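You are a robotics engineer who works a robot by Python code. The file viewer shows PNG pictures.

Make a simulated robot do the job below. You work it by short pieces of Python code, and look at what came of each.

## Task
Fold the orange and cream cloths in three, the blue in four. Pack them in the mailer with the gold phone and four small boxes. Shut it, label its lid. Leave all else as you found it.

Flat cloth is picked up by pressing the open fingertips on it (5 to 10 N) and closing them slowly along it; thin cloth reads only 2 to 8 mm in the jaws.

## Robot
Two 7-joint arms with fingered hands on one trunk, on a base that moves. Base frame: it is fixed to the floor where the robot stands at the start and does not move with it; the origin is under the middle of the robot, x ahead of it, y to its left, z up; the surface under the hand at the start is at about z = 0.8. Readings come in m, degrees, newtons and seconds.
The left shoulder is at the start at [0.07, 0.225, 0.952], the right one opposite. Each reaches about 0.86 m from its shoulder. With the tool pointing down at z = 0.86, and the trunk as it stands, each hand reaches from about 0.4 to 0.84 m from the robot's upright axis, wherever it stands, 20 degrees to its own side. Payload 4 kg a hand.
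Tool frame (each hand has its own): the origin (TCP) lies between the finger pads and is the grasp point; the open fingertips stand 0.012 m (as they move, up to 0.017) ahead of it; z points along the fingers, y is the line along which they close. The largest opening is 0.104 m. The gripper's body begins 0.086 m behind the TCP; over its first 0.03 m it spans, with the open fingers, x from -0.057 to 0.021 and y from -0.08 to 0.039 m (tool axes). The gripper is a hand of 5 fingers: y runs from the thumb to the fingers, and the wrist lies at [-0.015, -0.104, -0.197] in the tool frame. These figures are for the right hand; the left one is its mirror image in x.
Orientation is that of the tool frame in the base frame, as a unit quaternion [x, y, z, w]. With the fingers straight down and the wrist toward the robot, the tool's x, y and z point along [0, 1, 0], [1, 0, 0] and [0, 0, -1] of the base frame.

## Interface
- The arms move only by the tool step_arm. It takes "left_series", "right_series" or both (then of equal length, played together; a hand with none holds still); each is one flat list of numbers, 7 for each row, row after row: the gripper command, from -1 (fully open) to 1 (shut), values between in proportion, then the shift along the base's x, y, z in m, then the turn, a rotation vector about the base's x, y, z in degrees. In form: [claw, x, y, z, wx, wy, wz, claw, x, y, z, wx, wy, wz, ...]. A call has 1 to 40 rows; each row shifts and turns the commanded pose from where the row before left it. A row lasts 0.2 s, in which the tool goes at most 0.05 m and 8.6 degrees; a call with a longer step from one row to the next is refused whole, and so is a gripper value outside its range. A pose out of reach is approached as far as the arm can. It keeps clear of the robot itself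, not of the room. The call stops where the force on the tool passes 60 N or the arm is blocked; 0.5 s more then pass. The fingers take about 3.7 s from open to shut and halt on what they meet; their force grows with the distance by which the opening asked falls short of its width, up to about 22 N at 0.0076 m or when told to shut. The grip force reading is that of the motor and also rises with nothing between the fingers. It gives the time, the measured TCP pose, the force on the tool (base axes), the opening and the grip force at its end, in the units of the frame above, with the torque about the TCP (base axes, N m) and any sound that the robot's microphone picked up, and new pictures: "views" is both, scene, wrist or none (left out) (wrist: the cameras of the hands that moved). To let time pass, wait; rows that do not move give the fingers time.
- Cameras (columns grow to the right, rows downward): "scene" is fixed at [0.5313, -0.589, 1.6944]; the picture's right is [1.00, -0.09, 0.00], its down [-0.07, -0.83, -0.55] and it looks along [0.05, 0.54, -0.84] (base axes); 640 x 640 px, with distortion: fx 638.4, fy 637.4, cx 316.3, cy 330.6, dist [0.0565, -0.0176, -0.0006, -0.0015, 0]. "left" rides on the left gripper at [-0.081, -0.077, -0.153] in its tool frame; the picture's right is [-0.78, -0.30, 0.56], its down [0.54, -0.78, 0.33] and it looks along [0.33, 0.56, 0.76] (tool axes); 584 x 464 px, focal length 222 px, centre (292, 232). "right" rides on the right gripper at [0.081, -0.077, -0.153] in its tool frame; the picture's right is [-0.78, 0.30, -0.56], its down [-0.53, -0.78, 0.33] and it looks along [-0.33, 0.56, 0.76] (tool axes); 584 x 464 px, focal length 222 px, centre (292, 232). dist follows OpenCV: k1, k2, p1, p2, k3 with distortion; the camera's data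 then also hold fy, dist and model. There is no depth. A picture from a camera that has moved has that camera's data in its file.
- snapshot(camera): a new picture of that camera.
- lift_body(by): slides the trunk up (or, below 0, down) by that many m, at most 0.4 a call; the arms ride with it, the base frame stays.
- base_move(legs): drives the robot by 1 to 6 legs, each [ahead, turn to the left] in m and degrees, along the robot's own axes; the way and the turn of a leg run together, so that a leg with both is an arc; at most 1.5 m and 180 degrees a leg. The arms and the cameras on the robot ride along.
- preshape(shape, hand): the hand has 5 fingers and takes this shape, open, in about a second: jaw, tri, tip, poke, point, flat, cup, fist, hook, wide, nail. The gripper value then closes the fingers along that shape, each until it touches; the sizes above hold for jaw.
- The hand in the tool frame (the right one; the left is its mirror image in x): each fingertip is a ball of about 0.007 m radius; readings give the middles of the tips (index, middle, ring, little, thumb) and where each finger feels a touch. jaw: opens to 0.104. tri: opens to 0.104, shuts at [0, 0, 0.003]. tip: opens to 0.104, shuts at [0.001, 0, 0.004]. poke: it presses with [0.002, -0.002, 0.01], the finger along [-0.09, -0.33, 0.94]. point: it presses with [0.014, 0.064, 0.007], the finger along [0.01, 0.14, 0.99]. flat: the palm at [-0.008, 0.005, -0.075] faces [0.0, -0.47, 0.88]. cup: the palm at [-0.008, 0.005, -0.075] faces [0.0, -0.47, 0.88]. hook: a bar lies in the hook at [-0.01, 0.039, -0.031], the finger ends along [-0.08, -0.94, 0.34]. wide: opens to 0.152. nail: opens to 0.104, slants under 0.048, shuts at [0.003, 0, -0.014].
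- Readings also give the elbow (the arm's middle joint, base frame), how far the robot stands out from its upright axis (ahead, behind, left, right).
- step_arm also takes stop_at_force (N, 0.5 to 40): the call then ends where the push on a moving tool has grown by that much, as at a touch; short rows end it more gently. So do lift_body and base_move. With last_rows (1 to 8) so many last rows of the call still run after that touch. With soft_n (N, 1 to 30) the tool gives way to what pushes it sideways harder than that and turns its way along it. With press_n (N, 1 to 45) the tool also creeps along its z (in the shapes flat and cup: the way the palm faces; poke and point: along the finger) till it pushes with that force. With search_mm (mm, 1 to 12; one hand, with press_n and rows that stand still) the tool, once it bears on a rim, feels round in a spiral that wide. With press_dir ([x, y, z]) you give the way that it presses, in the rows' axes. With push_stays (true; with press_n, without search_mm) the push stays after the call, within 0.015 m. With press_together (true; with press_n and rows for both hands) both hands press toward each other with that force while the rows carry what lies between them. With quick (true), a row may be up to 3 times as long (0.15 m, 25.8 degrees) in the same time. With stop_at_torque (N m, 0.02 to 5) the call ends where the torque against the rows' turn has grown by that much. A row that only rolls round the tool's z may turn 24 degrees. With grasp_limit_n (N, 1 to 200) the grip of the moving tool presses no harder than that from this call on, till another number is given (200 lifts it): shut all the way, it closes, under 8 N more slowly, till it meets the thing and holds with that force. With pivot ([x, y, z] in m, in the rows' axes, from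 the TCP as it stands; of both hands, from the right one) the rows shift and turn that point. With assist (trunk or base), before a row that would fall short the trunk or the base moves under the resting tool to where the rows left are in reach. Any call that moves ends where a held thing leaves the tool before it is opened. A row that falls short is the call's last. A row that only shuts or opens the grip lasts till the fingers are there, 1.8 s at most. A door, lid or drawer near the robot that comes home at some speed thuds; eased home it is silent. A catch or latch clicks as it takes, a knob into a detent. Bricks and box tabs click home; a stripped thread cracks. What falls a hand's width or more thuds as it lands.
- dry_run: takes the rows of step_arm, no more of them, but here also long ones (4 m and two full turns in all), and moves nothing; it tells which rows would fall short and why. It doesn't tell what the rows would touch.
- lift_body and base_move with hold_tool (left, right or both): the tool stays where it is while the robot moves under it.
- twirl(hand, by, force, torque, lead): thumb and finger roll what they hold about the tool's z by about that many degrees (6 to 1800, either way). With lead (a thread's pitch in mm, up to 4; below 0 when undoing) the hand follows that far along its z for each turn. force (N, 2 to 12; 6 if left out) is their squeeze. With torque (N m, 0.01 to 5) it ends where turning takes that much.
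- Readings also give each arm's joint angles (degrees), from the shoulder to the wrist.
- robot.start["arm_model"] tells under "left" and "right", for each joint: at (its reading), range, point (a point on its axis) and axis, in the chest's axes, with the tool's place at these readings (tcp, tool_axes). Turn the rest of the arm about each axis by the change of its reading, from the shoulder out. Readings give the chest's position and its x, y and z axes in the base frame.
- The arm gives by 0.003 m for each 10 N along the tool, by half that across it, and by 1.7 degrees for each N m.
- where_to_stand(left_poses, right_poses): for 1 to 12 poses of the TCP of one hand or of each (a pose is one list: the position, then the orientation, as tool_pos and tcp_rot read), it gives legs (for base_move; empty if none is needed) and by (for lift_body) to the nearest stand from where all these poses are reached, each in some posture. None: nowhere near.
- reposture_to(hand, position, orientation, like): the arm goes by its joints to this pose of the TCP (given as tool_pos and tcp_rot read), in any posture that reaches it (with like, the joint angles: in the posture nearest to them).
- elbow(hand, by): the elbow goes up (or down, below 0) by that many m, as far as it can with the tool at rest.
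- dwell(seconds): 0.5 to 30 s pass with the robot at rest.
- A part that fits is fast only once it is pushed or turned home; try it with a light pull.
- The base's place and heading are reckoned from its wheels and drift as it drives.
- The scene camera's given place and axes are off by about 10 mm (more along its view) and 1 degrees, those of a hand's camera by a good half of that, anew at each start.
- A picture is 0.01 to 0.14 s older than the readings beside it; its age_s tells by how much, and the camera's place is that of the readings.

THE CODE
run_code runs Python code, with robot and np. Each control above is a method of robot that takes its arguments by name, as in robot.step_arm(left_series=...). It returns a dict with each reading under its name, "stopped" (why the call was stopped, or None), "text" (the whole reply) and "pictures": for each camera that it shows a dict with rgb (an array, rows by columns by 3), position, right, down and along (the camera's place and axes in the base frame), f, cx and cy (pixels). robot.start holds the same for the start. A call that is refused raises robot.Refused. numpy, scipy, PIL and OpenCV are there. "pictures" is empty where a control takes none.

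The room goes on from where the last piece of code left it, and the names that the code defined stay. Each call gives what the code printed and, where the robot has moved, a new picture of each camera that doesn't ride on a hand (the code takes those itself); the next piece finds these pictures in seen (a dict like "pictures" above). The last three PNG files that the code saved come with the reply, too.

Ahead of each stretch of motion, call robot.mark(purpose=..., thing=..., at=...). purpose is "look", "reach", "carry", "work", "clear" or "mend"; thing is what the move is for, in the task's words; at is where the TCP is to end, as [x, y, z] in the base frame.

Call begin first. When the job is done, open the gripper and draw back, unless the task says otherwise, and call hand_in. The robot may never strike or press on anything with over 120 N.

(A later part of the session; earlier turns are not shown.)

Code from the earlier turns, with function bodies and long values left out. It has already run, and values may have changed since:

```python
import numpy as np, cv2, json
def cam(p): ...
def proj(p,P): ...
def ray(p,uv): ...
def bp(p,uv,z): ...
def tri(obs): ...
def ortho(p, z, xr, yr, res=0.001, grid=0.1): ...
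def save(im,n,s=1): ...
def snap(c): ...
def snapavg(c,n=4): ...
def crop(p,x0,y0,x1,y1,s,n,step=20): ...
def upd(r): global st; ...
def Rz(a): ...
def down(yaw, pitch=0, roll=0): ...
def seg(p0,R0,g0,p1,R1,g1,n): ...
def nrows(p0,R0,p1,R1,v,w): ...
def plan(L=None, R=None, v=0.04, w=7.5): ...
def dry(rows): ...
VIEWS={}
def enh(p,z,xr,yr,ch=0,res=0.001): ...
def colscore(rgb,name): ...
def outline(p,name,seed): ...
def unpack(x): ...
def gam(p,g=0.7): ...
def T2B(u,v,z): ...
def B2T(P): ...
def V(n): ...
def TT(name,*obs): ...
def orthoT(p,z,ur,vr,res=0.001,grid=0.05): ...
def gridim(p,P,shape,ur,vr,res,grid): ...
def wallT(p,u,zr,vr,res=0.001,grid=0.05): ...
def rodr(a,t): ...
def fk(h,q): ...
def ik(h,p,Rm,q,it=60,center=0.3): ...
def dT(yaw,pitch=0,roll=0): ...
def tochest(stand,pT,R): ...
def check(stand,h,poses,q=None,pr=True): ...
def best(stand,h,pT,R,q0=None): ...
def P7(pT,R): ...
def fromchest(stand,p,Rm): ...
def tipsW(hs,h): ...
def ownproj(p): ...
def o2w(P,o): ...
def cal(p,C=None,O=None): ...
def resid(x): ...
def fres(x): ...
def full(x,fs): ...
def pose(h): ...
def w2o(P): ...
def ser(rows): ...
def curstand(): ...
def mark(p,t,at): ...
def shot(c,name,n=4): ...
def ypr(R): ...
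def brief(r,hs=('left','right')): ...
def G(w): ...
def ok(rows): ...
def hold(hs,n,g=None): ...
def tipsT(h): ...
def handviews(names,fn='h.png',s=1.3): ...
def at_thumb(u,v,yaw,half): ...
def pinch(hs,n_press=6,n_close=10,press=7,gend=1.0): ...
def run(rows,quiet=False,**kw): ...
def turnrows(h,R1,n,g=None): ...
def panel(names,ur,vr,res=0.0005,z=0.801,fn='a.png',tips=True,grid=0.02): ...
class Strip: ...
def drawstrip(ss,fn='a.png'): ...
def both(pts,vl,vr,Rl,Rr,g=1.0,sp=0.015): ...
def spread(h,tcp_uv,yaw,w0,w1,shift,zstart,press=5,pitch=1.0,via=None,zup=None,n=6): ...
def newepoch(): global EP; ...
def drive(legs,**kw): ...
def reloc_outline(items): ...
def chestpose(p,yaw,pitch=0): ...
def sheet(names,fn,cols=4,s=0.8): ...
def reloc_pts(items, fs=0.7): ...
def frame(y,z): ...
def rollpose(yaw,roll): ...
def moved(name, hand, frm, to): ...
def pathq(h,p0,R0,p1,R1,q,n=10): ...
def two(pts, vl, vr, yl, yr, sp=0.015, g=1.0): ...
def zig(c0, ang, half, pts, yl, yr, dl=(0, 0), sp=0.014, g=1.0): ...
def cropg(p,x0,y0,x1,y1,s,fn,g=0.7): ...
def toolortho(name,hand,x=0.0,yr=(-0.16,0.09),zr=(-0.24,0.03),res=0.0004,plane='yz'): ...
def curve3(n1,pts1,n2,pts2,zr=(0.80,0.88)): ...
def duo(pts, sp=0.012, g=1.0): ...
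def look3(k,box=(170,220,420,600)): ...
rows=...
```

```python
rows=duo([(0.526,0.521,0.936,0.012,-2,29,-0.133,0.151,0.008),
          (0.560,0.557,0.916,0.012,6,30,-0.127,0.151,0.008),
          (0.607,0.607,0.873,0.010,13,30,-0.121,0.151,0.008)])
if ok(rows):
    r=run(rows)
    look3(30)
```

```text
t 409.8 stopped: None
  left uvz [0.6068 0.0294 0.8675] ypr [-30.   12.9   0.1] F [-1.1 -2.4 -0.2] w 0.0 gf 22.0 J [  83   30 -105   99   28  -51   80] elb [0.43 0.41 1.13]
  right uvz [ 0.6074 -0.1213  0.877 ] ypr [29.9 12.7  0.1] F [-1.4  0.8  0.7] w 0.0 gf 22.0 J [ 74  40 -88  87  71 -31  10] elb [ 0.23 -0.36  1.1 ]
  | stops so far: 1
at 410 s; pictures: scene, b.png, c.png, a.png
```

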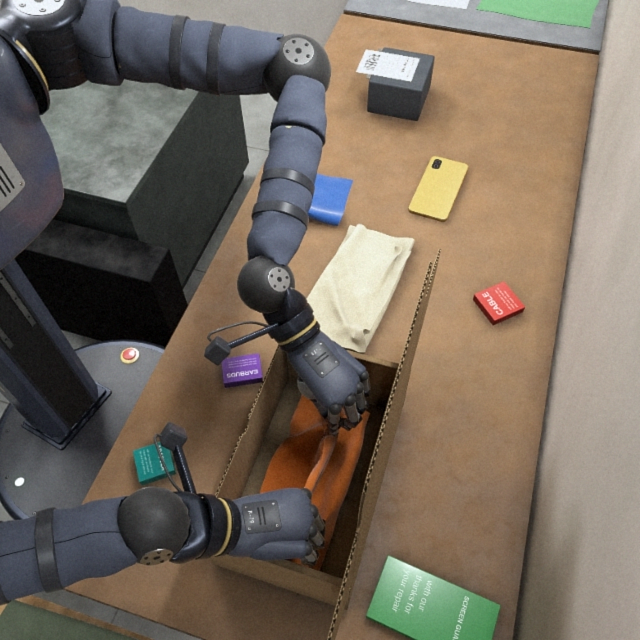

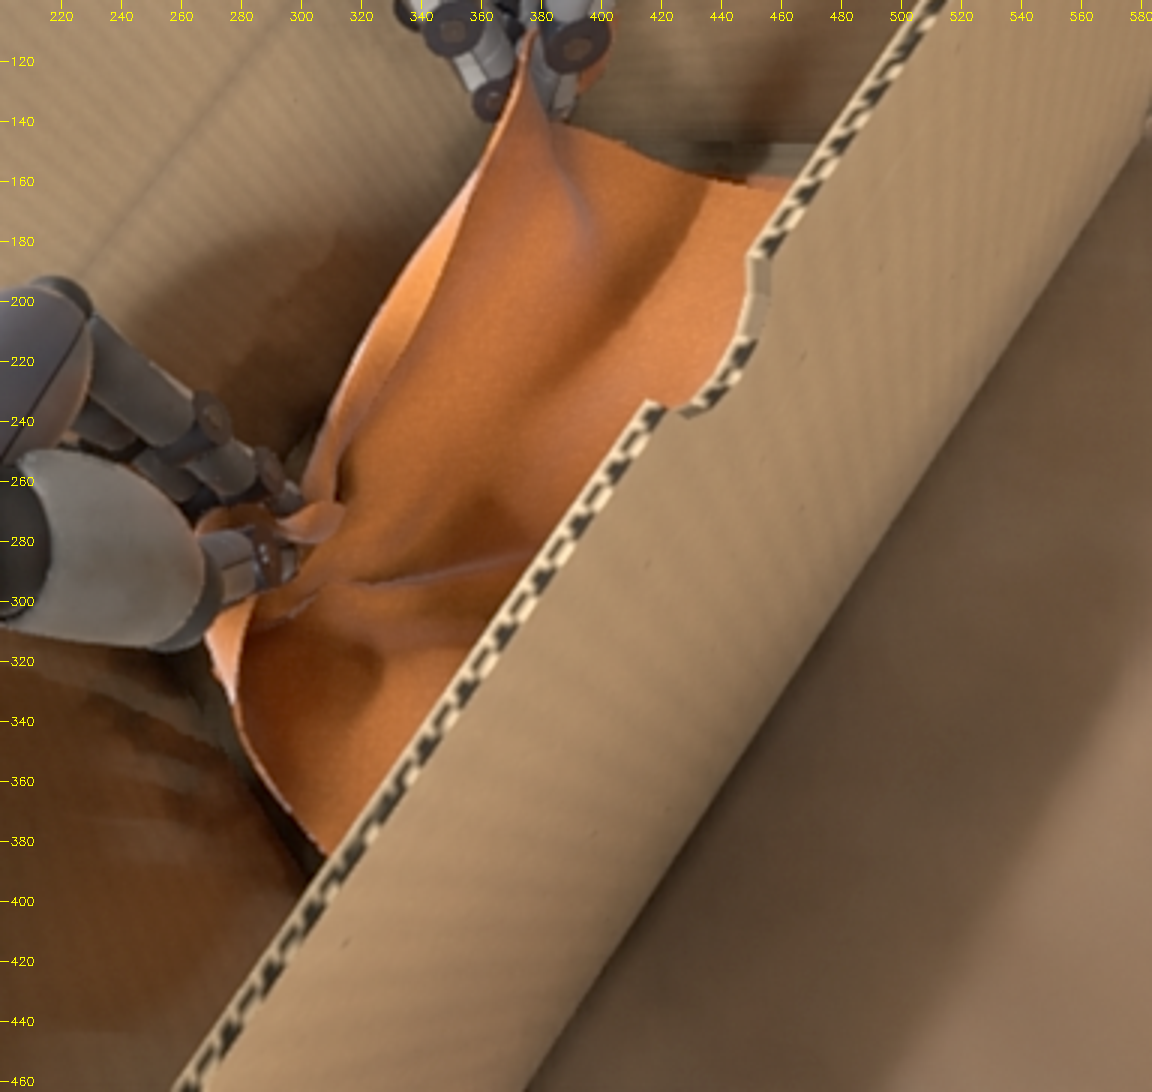

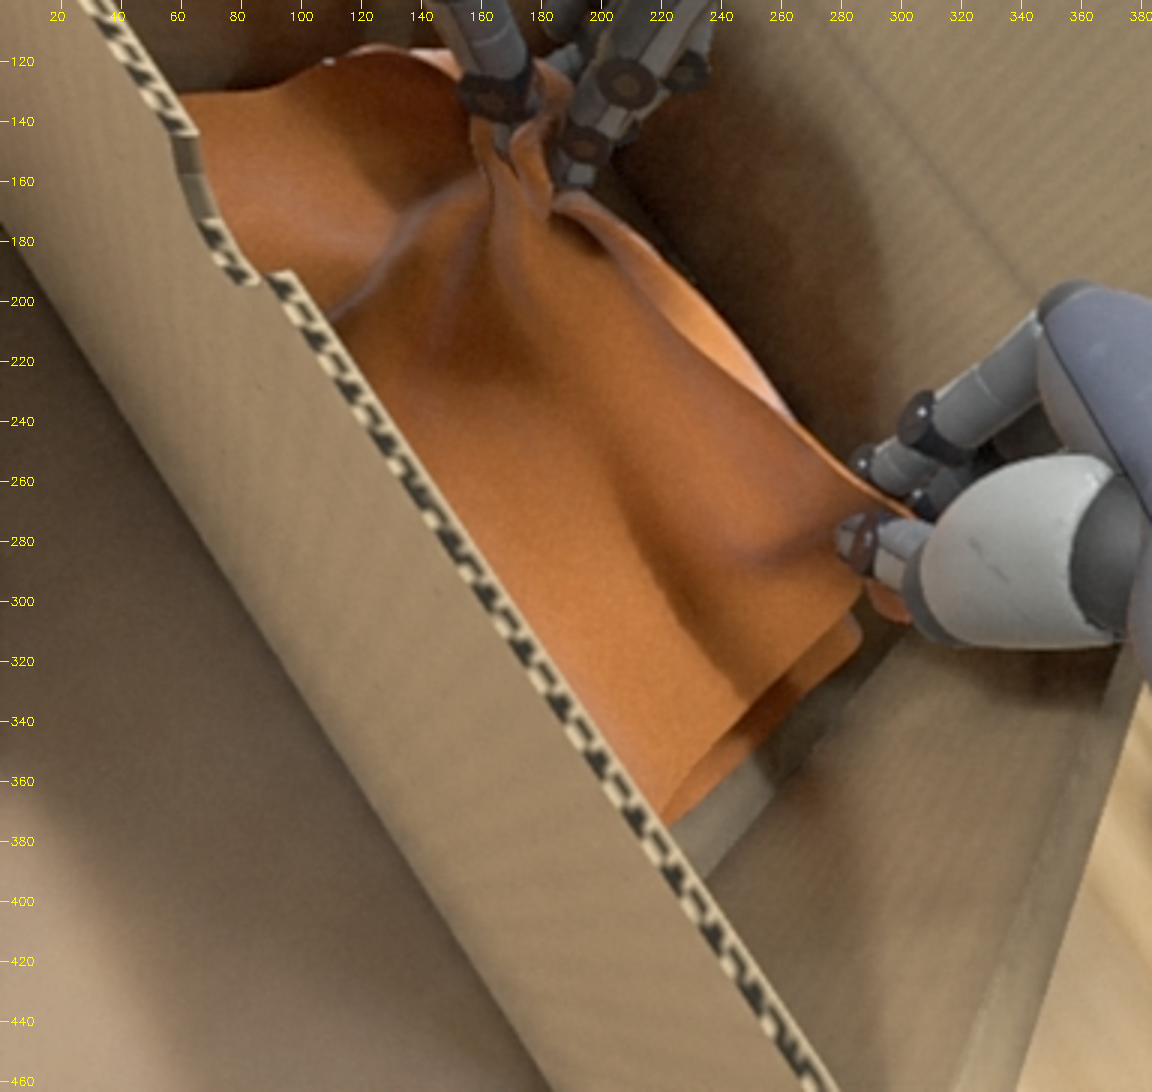

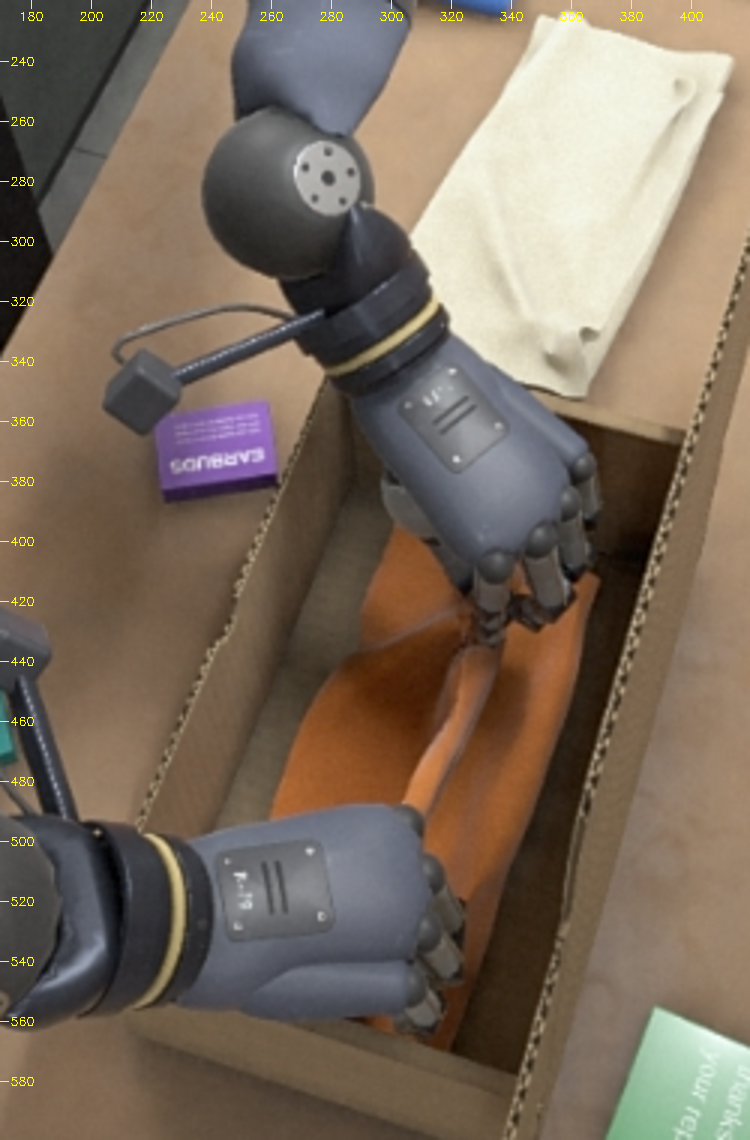

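```python
for uv,z in [((369,380),.925),((367,392),.90),((361,418),.885),((324,530),.90),((324,542),.895),((317,555),.89),((260,490),.815),((270,462),.815),((289,436),.82),((300,396),.815)]: print(uv,B2T(bp(V('s30'),np.array([uv]),z)[0]).round(3))
print(tipsT('left'),tipsT('right'))
```

```text
(369, 380) [0.639 0.081 0.925]
(367, 392) [0.639 0.076 0.9  ]
(361, 418) [0.64  0.043 0.885]
(324, 530) [ 0.64  -0.121  0.9  ]
(324, 542) [ 0.643 -0.133  0.895]
(317, 555) [ 0.64  -0.149  0.89 ]
(260, 490) [ 0.53  -0.073  0.815]
(270, 462) [ 0.529 -0.031  0.815]
(289, 436) [0.542 0.013 0.82 ]
(300, 396) [0.535 0.082 0.815]
[[0.6068 0.0221 0.8641]
 [0.6156 0.0377 0.863 ]
 [0.6206 0.0537 0.868 ]
 [0.6275 0.0666 0.8792]
 [0.6005 0.0358 0.8628]] [[ 0.6097 -0.1121  0.8736]
 [ 0.6145 -0.1324  0.8736]
 [ 0.621  -0.1451  0.8775]
 [ 0.628  -0.1584  0.8887]
 [ 0.6067 -0.1217  0.8744]]
at 410 s; pictures: none, as the robot has not moved
```

```python
rows=duo([(0.629,0.636,0.844,0.012,13,30,-0.120,0.153,0.007)])
r=run(rows)
mark('clear','orange cloth',T2B(0.60,-0.04,0.99))
r=run(hold(['left','right'],1,G(0.022)))
rows=plan(L=[(T2B(0.634,0.034,0.868),dT(-30,20),G(0.024),0.01),(T2B(0.615,0.045,0.96),dT(-28,15),G(0.04),0.025)],
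          R=[(T2B(0.638,-0.118,0.878),dT(30,20),G(0.024),0.01),(T2B(0.615,-0.118,0.96),dT(28,15),G(0.04),0.025)])
if ok(rows):
    r=run(rows)
look3(31)
```

```text
t 411.6 stopped: None
  left uvz [0.6295 0.0319 0.8383] ypr [-30.   12.9   0.1] F [ 0.2 -3.8  0.1] w 0.0 gf 22.3 J [  80   28 -106   92   27  -46   79] elb [0.43 0.4  1.12]
  right uvz [ 0.636  -0.1196  0.8498] ypr [30.  13.1 -0. ] F [-2.1  1.6  2.5] w 0.0 gf 22.3 J [ 72  35 -88  77  76 -28   1] elb [ 0.25 -0.34  1.09]
  | stops so far: 1
t 412.9 stopped: None
  left uvz [0.6292 0.0328 0.838 ] ypr [-30.   12.9   0.1] F [ 0.2 -2.  -0.5] w 0.0216 gf 0.1 J [  80   29 -106   92   27  -46   79] elb [0.43 0.4  1.12]
  right uvz [ 0.6357 -0.1206  0.8503] ypr [30.  13.2  0. ] F [-2.1  0.3  2.5] w 0.0223 gf 0.1 J [ 72  35 -88  77  76 -28   1] elb [ 0.25 -0.34  1.09]
  | left_mean force: [-0.77, -2.57, -0.25]
  | right_mean force: [-1.67, 1.77, 2.34]
  | stops so far: 1
t 415.1 stopped: None
  left uvz [0.6149 0.0442 0.96  ] ypr [-28.1  15.3  -0.1] F [ 0.2 -1.1 -1.6] w 0.0378 gf 0.1 J [  92   34 -102  105   38  -56   76] elb [0.43 0.43 1.18]
  right uvz [ 0.6158 -0.1183  0.96  ] ypr [28.3 14.9  0. ] F [0.1 0.2 1. ] w 0.0384 gf 0.0 J [ 80  42 -85  91  72 -38  14] elb [ 0.23 -0.37  1.13]
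  | stops so far: 1
at 415 s; pictures: scene, b.png, c.png, a.png
```

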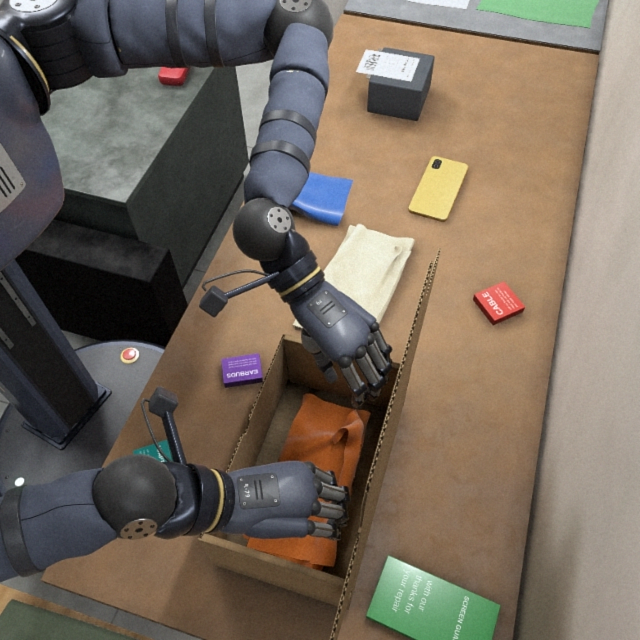

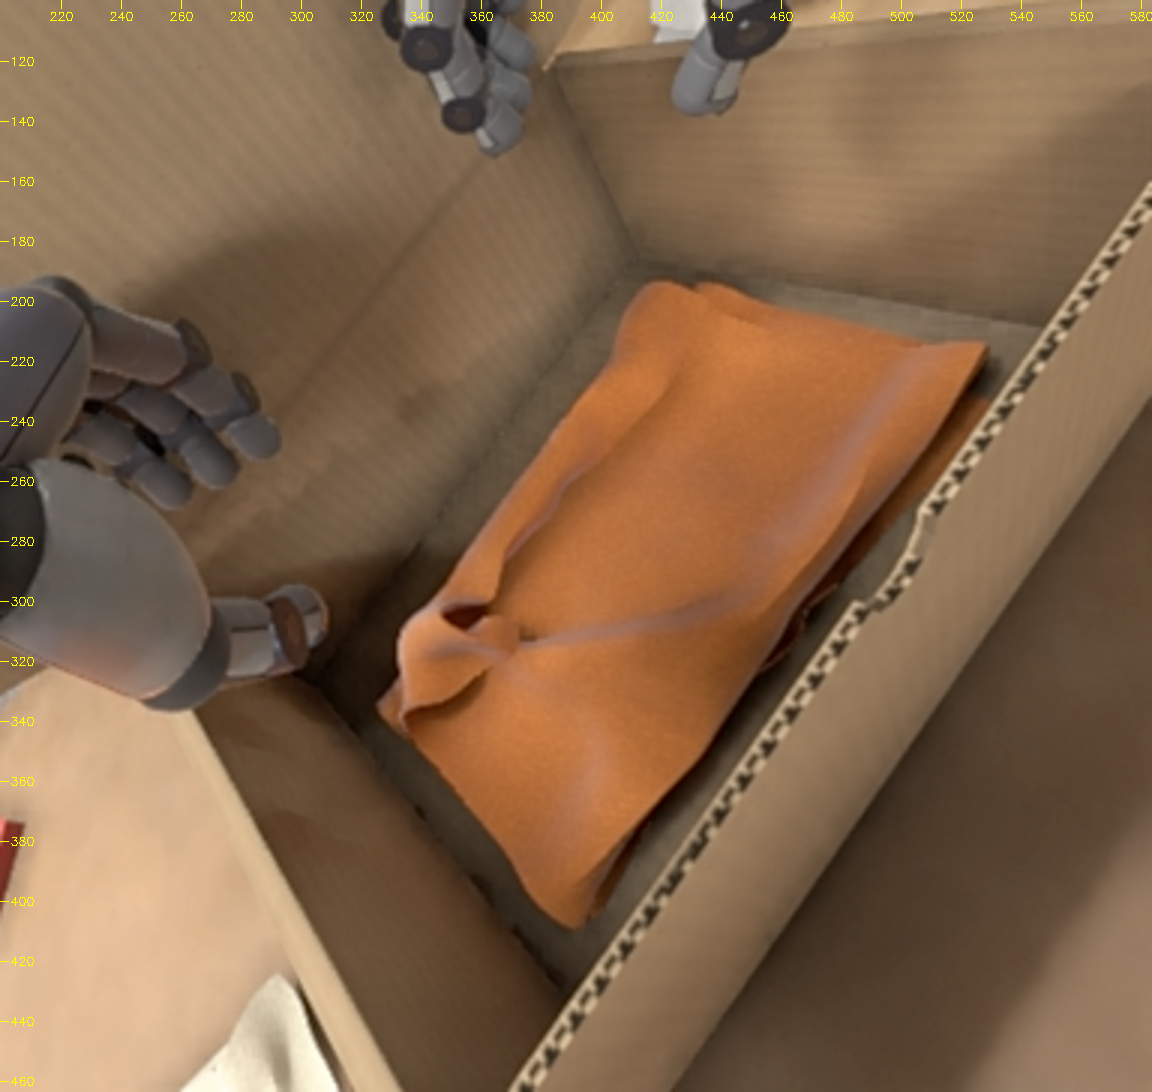

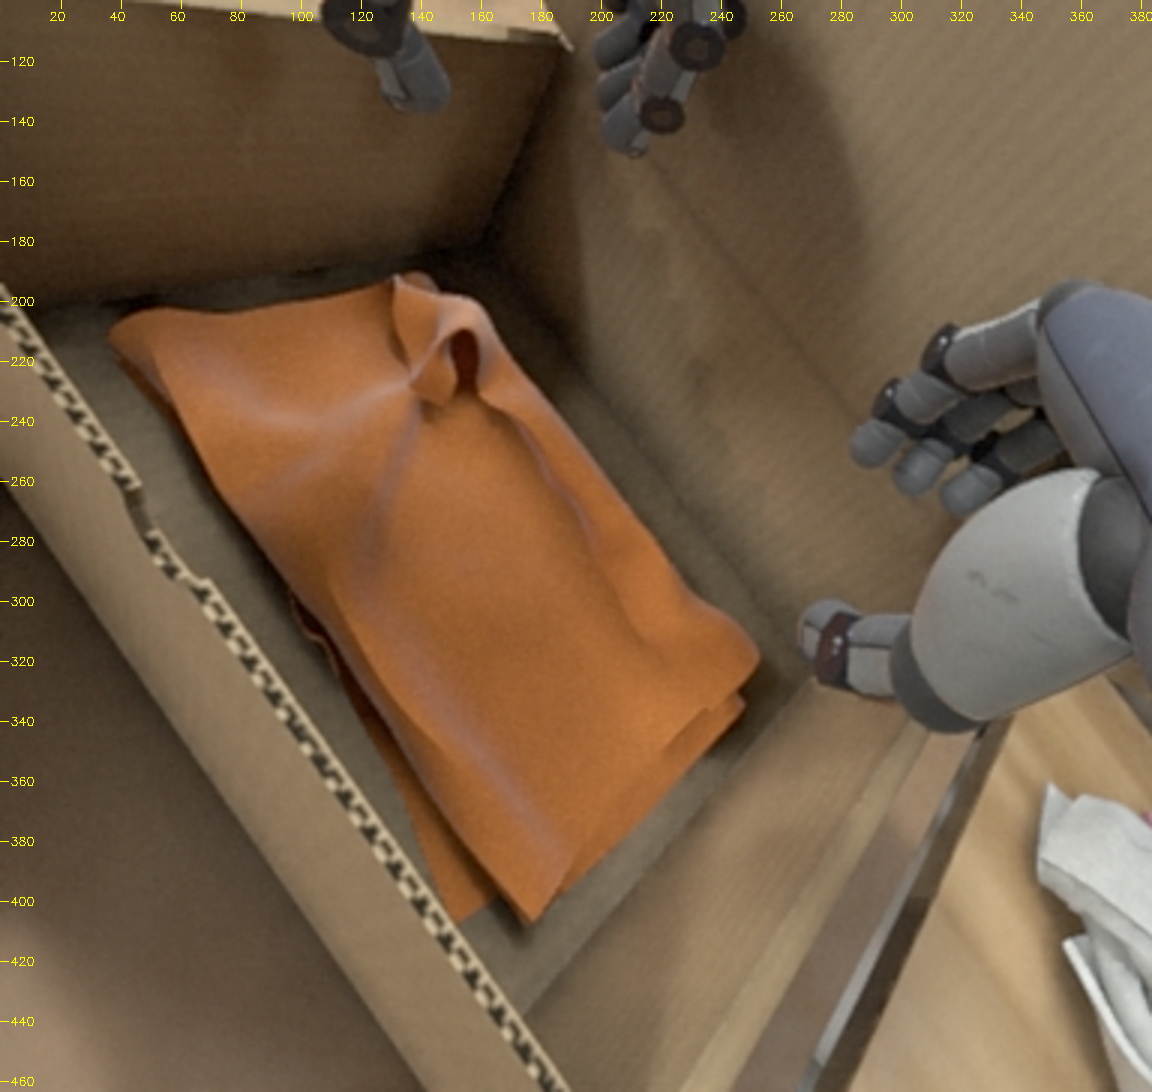

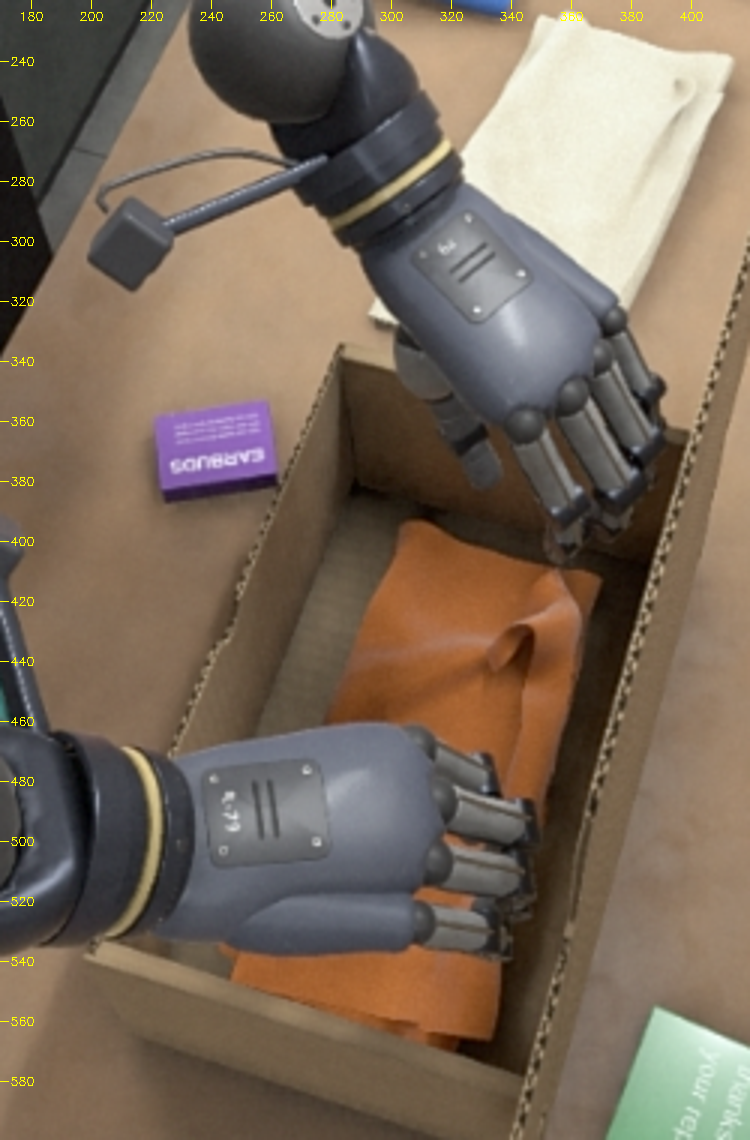

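```python
ims=[orthoT(V(n),0.813,(0.49,0.70),(-0.19,0.13),0.0004,0.05) for n in ('l31','r31')]
ims=[(255*(np.clip(i,0,255)/255)**0.8).astype(np.uint8) for i in ims]
save(np.vstack(ims),'a.png',1.0)
cropg(VIEWS['l31'],310,270,410,370,8,'b.png',0.8)
cropg(VIEWS['r31'],100,170,200,270,8,'c.png',0.8)
TT('corner',('l31',(371,314)),('r31',(141,234)),('s31',(334,444)))
TT('looptop',('l31',(350,301)),('r31',(155,208)),('s31',(342,427)))
TT('leftfold',('l31',(333,338)),('r31',(132,192)),('s31',(355,409)))
```

```text
corner [0.6081 0.0266 0.8122] [0.0016 0.0009 0.002 ]
looptop [0.6155 0.0319 0.8579] [0.0019 0.0002 0.0019]
leftfold [0.6226 0.0804 0.826 ] [0.0004 0.0006 0.0009]
at 415 s; pictures: a.png, b.png, c.png
```

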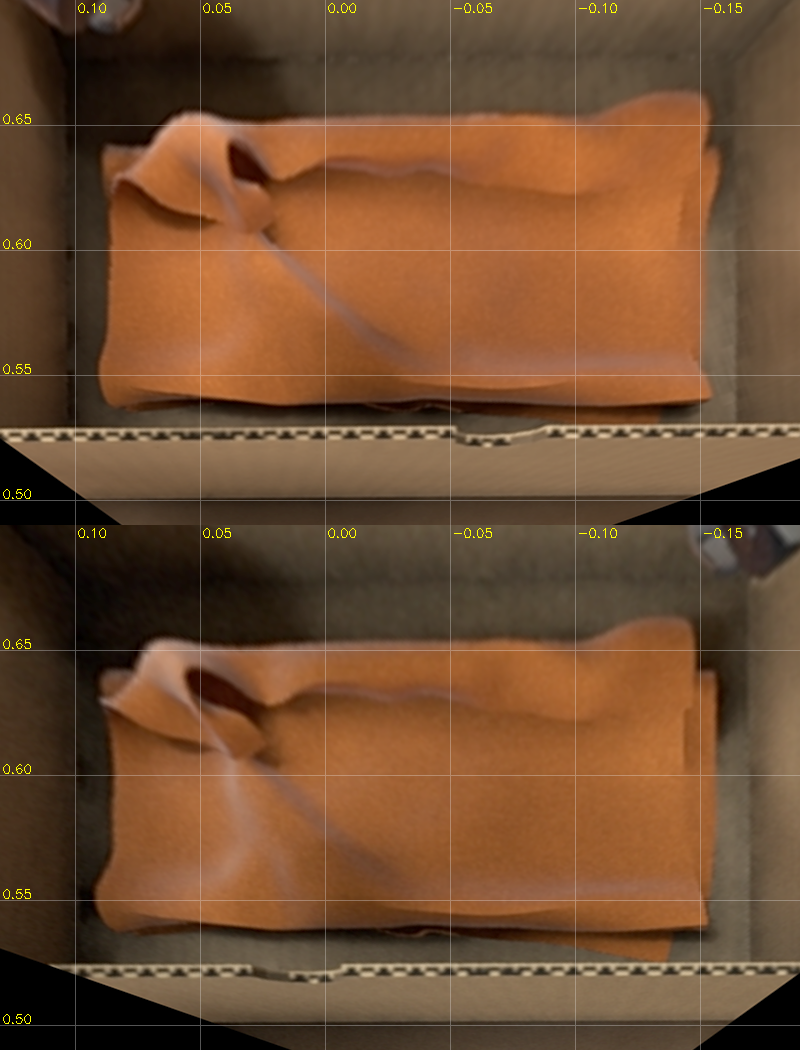

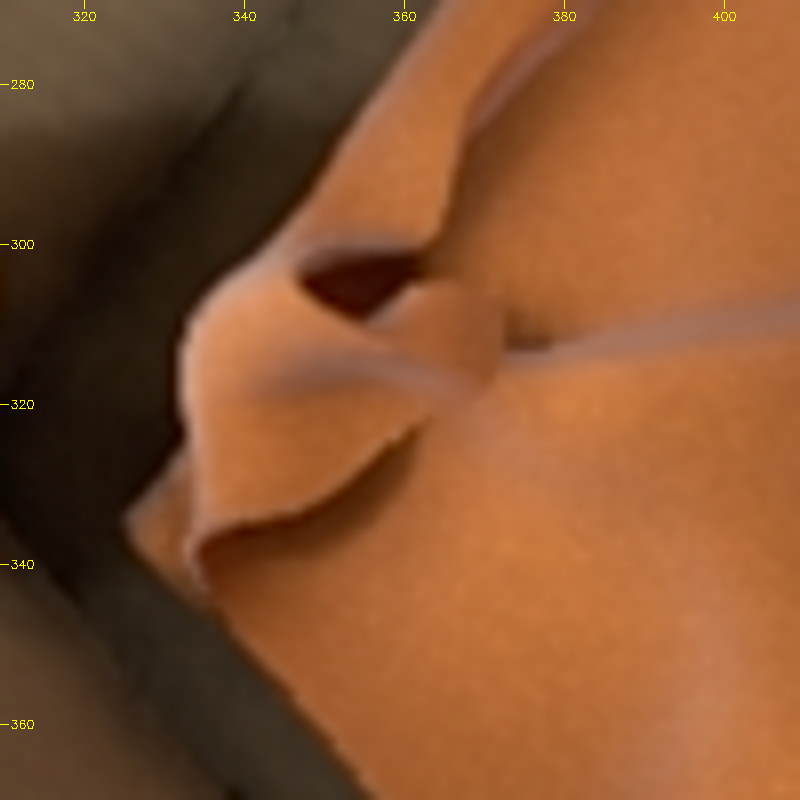

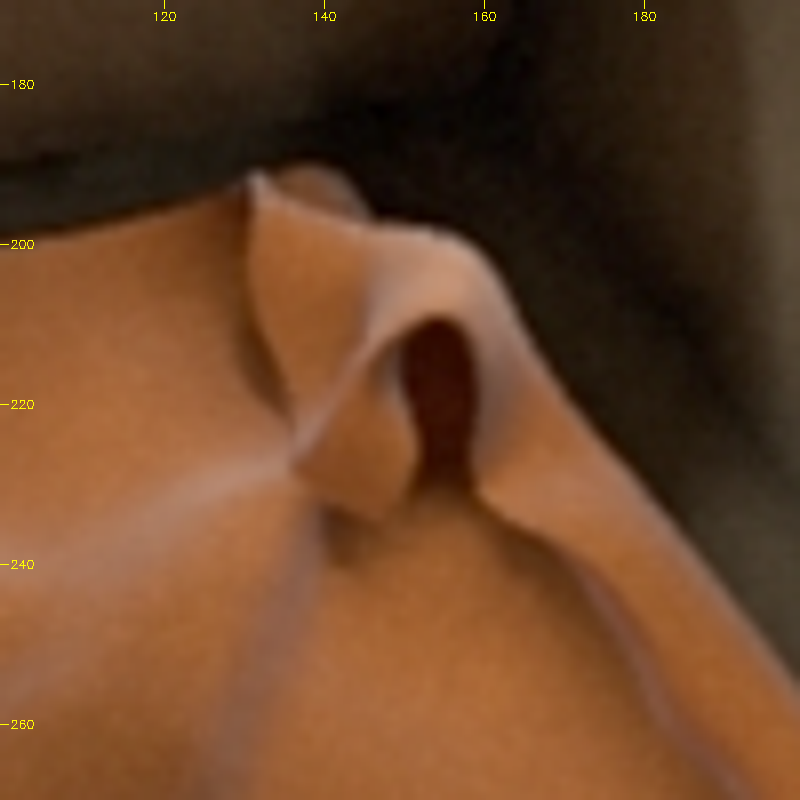

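```python
print('strip front boundary')
c=curve3('l31',[(364,301),(366,290),(370,281),(380,271),(395,255),(410,238),(425,220)],'r31',[(158,225),(160,232),(172,240),(178,248),(185,258),(197,280),(203,297),(213,313)],(0.805,0.87))
print('strip far boundary')
c=curve3('l31',[(345,298),(355,283),(365,268),(385,242),(403,215),(407,203)],'r31',[(160,202),(165,212),(185,240),(205,268),(228,296),(243,306),(252,318)],(0.805,0.87))
print('flap left edge')
c=curve3('l31',[(334,338),(340,334.5),(350,332),(356,327),(362,322),(369,319),(372.5,314),(372,308),(363,305),(356,309),(347,304),(353,301)],'r31',[(132,192),(130.5,205),(134,218),(136,228),(141,232),(146,235),(151,229),(151,222),(149,214),(154,209),(159,213),(159,225)],(0.805,0.87))
print('front fold')
c=curve3('l31',[(400,405),(415,372),(440,342),(470,292),(500,255),(525,218)],'r31',[(38,214),(55,235),(75,265),(100,300),(120,335),(150,375),(175,405)],(0.80,0.85))
cropg(VIEWS['s31'],290,385,390,485,8,'a.png',0.8)
cropg(VIEWS['l31'],320,180,460,340,6,'b.png',0.9)
cropg(VIEWS['r31'],120,180,270,350,6,'c.png',0.9)
```

```text
strip front boundary
(364, 301) [0.626 0.02  0.814] px 1.4
(366, 290) [0.631 0.007 0.817] px 0.0
(370, 281) [ 0.622 -0.003  0.836] px 0.7
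(380, 271) [ 0.638 -0.026  0.806] px 0.0
(395, 255) [ 0.63  -0.053  0.814] px 0.1
(410, 238) [ 0.61  -0.071  0.844] px 0.1
(425, 220) [ 0.594 -0.086  0.869] px 1.3
strip far boundary
(345, 298) [0.644 0.033 0.824] px 0.1
(355, 283) [0.617 0.011 0.867] px 0.0
(365, 268) [ 0.617 -0.009  0.869] px 1.5
(385, 242) [ 0.616 -0.046  0.869] px 2.0
(403, 215) [ 0.663 -0.116  0.806] px 0.1
(407, 203) [ 0.651 -0.122  0.832] px 2.0
flap left edge
(334, 338) [0.623 0.08  0.823] px 0.1
(340, 334.5) [0.616 0.07  0.828] px 0.1
(350, 332) [0.613 0.061 0.819] px 0.0
(356, 327) [0.608 0.051 0.824] px 0.0
(362, 322) [0.604 0.041 0.829] px 0.1
(369, 319) [0.603 0.034 0.821] px 0.0
(372.5, 314) [0.598 0.026 0.832] px 0.0
(372, 308) [0.587 0.021 0.862] px 0.0
(363, 305) [0.614 0.025 0.832] px 0.1
(356, 309) [0.618 0.034 0.831] px 0.0
(347, 304) [0.626 0.036 0.839] px 0.0
(353, 301) [0.61  0.028 0.86 ] px 0.0
front fold
(400, 405) [0.538 0.08  0.8  ] px 4.9
(415, 372) [0.536 0.043 0.83 ] px 0.0
(440, 342) [0.541 0.005 0.8  ] px 0.8
(470, 292) [ 0.533 -0.043  0.849] px 3.2
(500, 255) [ 0.531 -0.085  0.849] px 3.0
(525, 218) [ 0.542 -0.151  0.81 ] px 2.2
at 415 s; pictures: a.png, b.png, c.png
```

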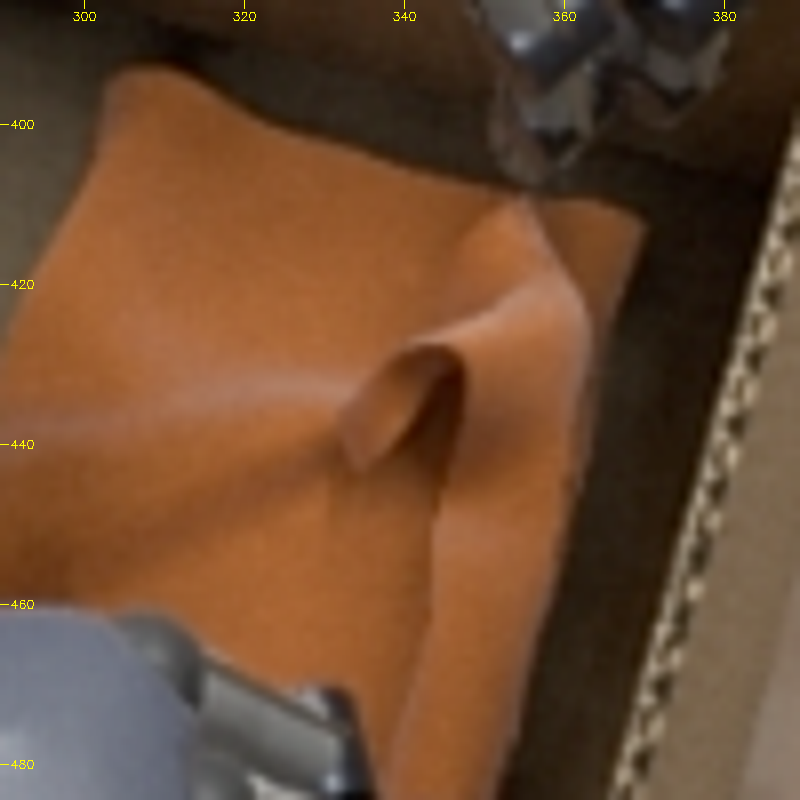

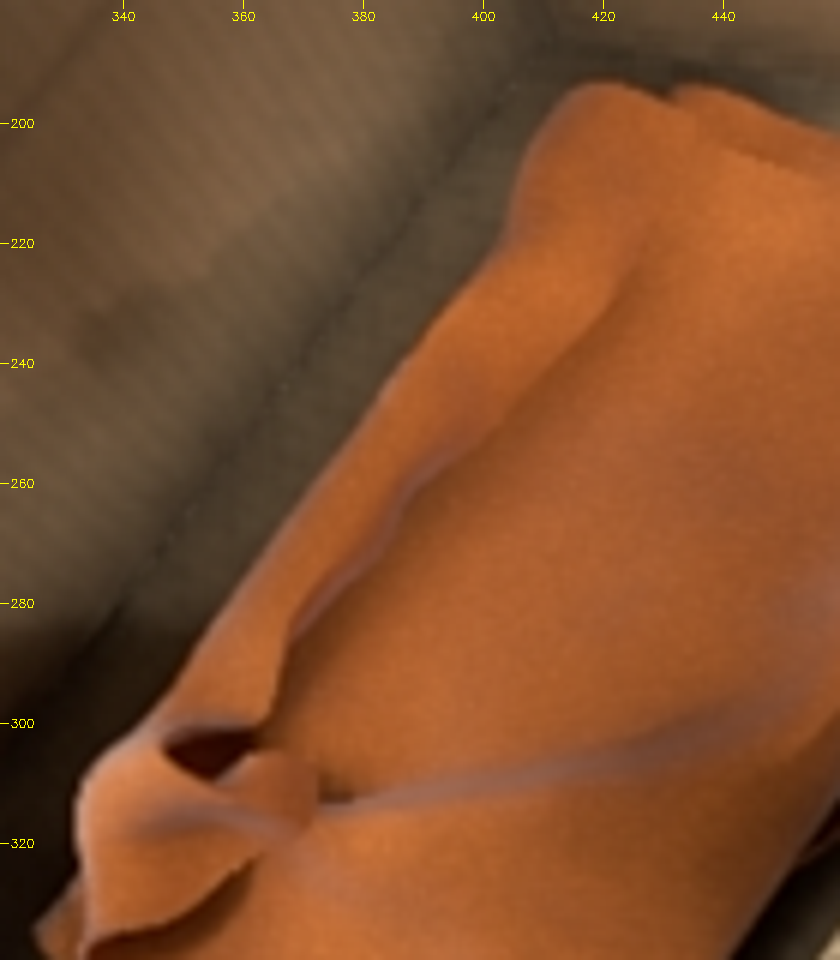

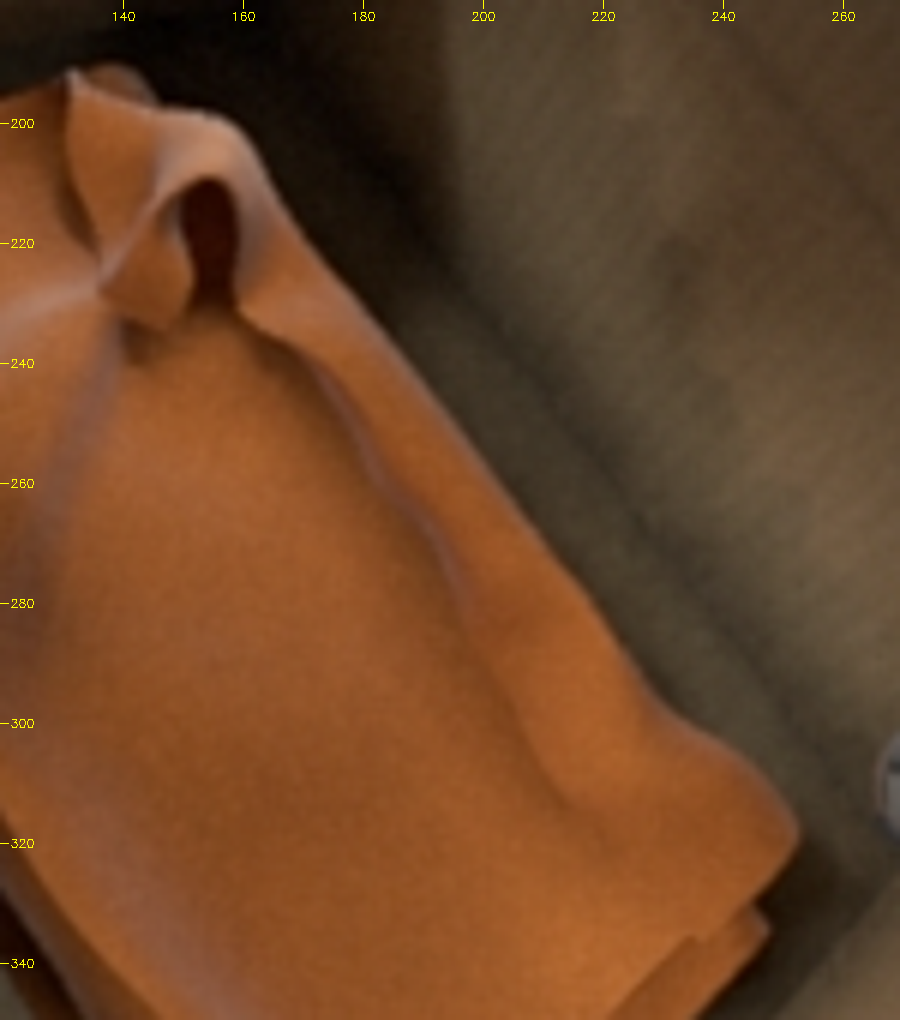

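```python
mark('mend','orange cloth',T2B(0.645,0.044,0.826))
g=G(0.004)
RW=(T2B(0.59,-0.135,1.04),dT(30,10),G(0.04))
rows=plan(L=[(T2B(0.582,0.004,0.905),dT(-8,0),g,0.012),(T2B(0.576,-0.002,0.836),dT(-3,-3),g,0.014),(T2B(0.598,0.012,0.829),dT(0,2),g,0.007),(T2B(0.645,0.044,0.826),dT(0,10),g,0.007)],
          R=[RW,RW,RW,RW])
print(len(rows['left']))
if ok(rows):
    r=run(rows)
look3(32)
```

```text
25
t 420.5 stopped: None
  left uvz [0.645  0.0444 0.8255] ypr [-0.   9.7 -0.2] F [-1.3 -1.8 -2.3] w 0.0041 gf 0.2 J [  81   18 -108   84   32  -69  100] elb [0.44 0.34 1.12]
  right uvz [ 0.5892 -0.1345  1.04  ] ypr [29.9 10.2 -0.1] F [-0.6 -1.1 -0.6] w 0.0385 gf 0.1 J [ 89  45 -82  93  84 -51   8] elb [ 0.22 -0.38  1.18]
  | left_touch: [-, [0.0119, 0.048, -0.0291], -, -, -]
  | stops so far: 1
at 421 s; pictures: scene, b.png, c.png, a.png
```

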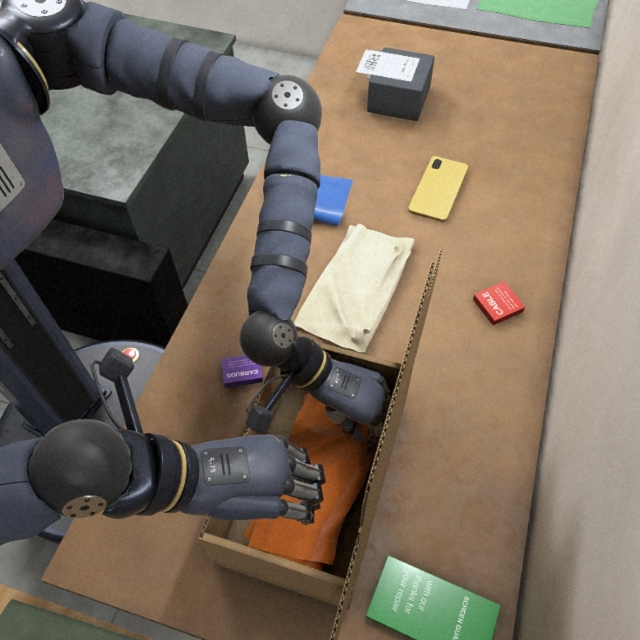

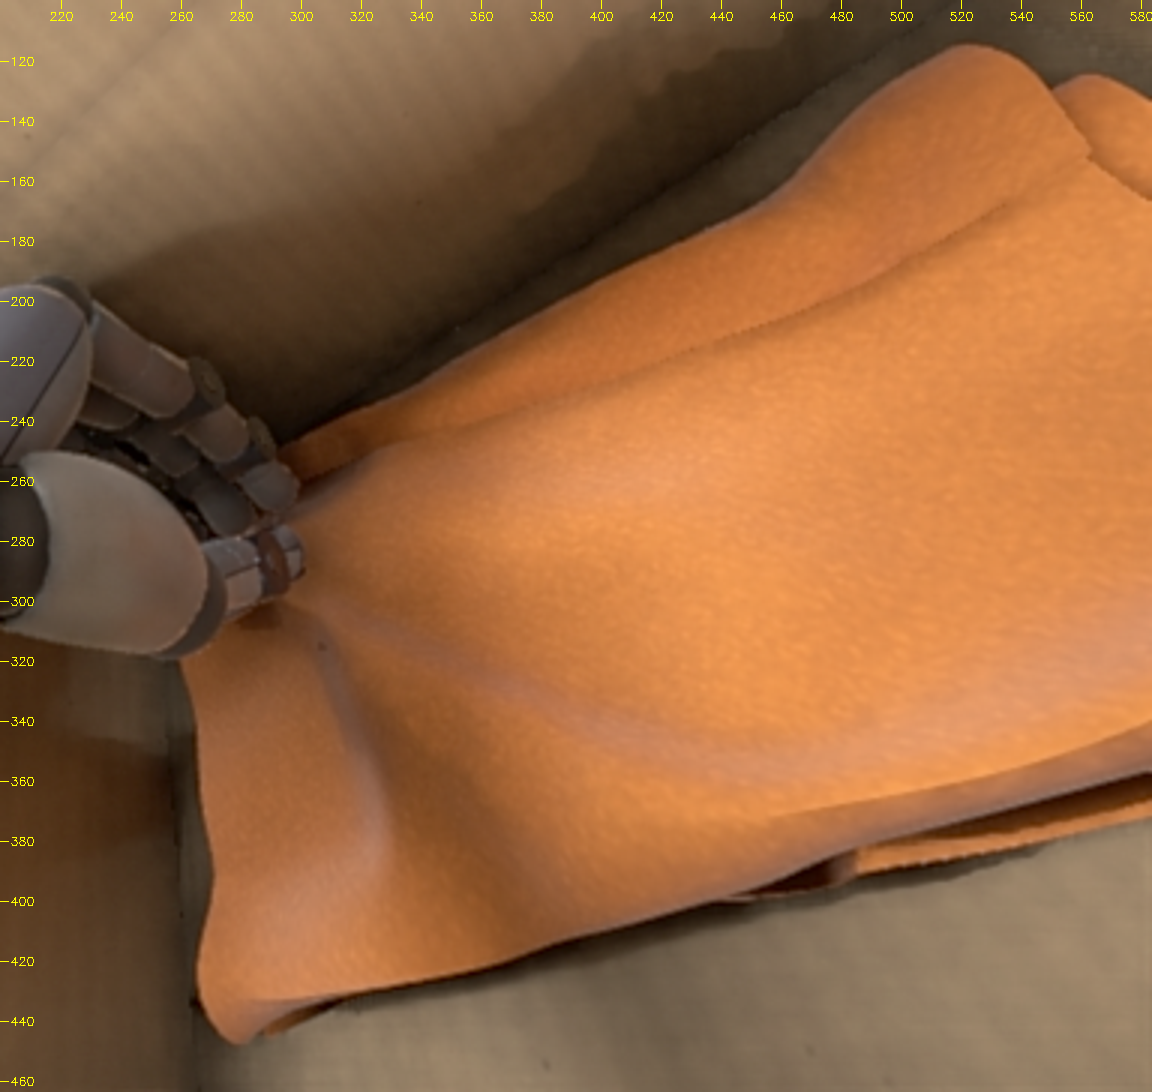

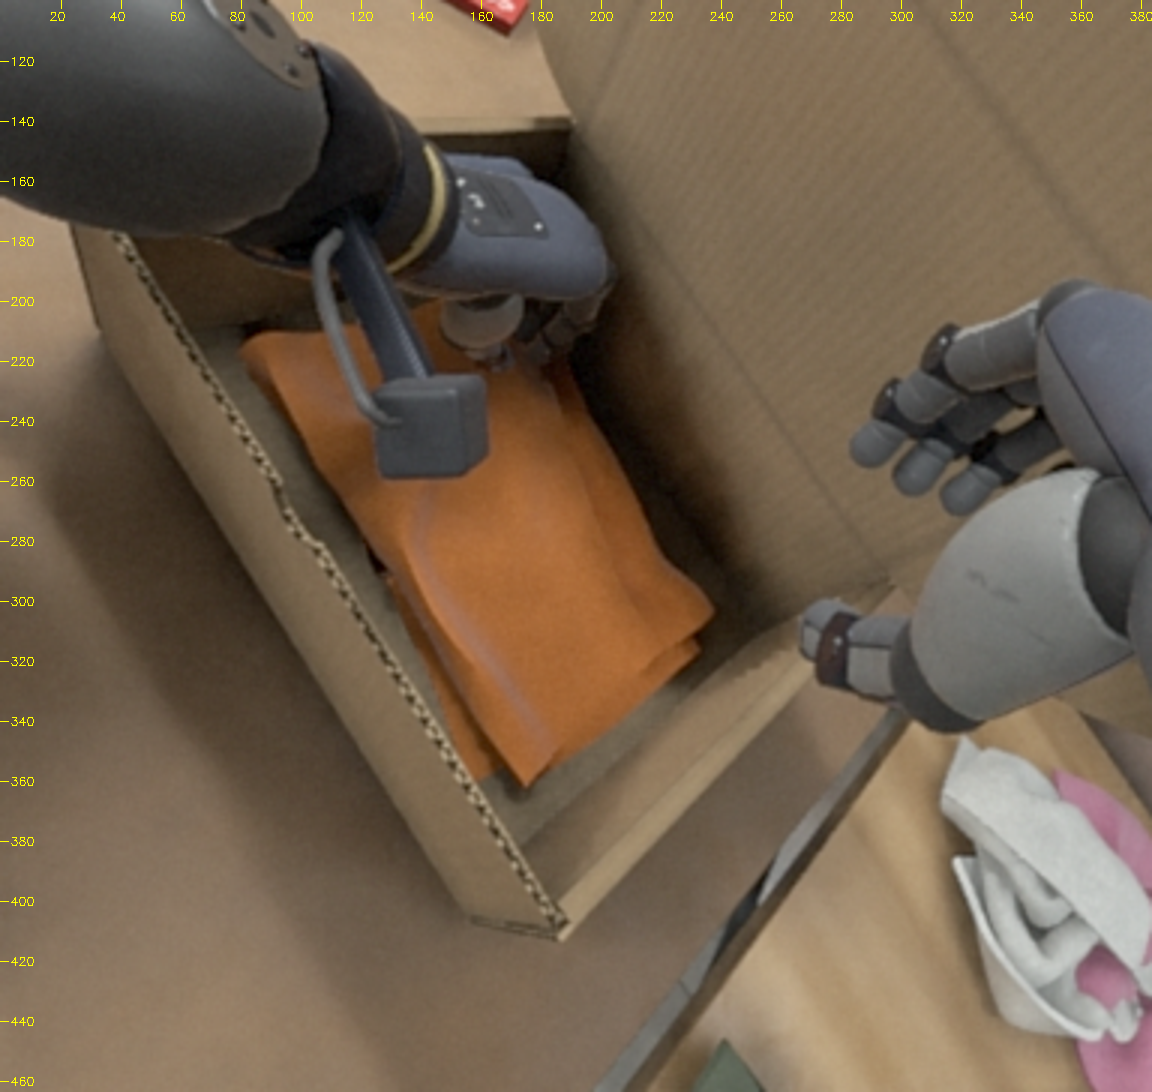

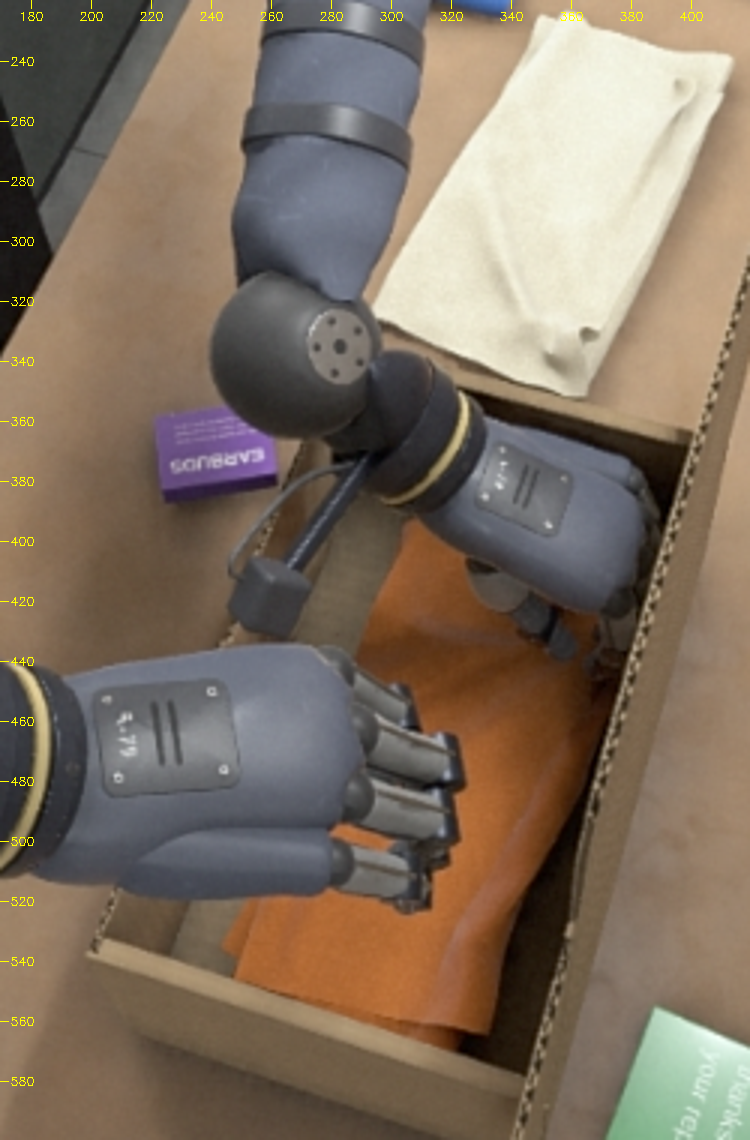

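```python
mark('clear','orange cloth',T2B(0.60,0.06,1.02))
rows=plan(L=[(T2B(0.641,0.044,0.85),dT(0,9),G(0.004),0.012),(T2B(0.625,0.045,0.94),dT(-8,8),G(0.01),0.035),(T2B(0.595,0.06,1.02),dT(-22,8),G(0.03),0.035)])
if ok(rows):
    r=run(rows)
look3(33)
```

```text
t 422.8 stopped: None
  left uvz [0.5949 0.0599 1.0208] ypr [-21.9   8.4   0.3] F [ 0.3 -1.6 -1.8] w 0.029 gf 0.1 J [ 102   34 -100  107   55  -66   74] elb [0.43 0.43 1.23]
  | stops so far: 1
at 423 s; pictures: scene, b.png, c.png, a.png
```

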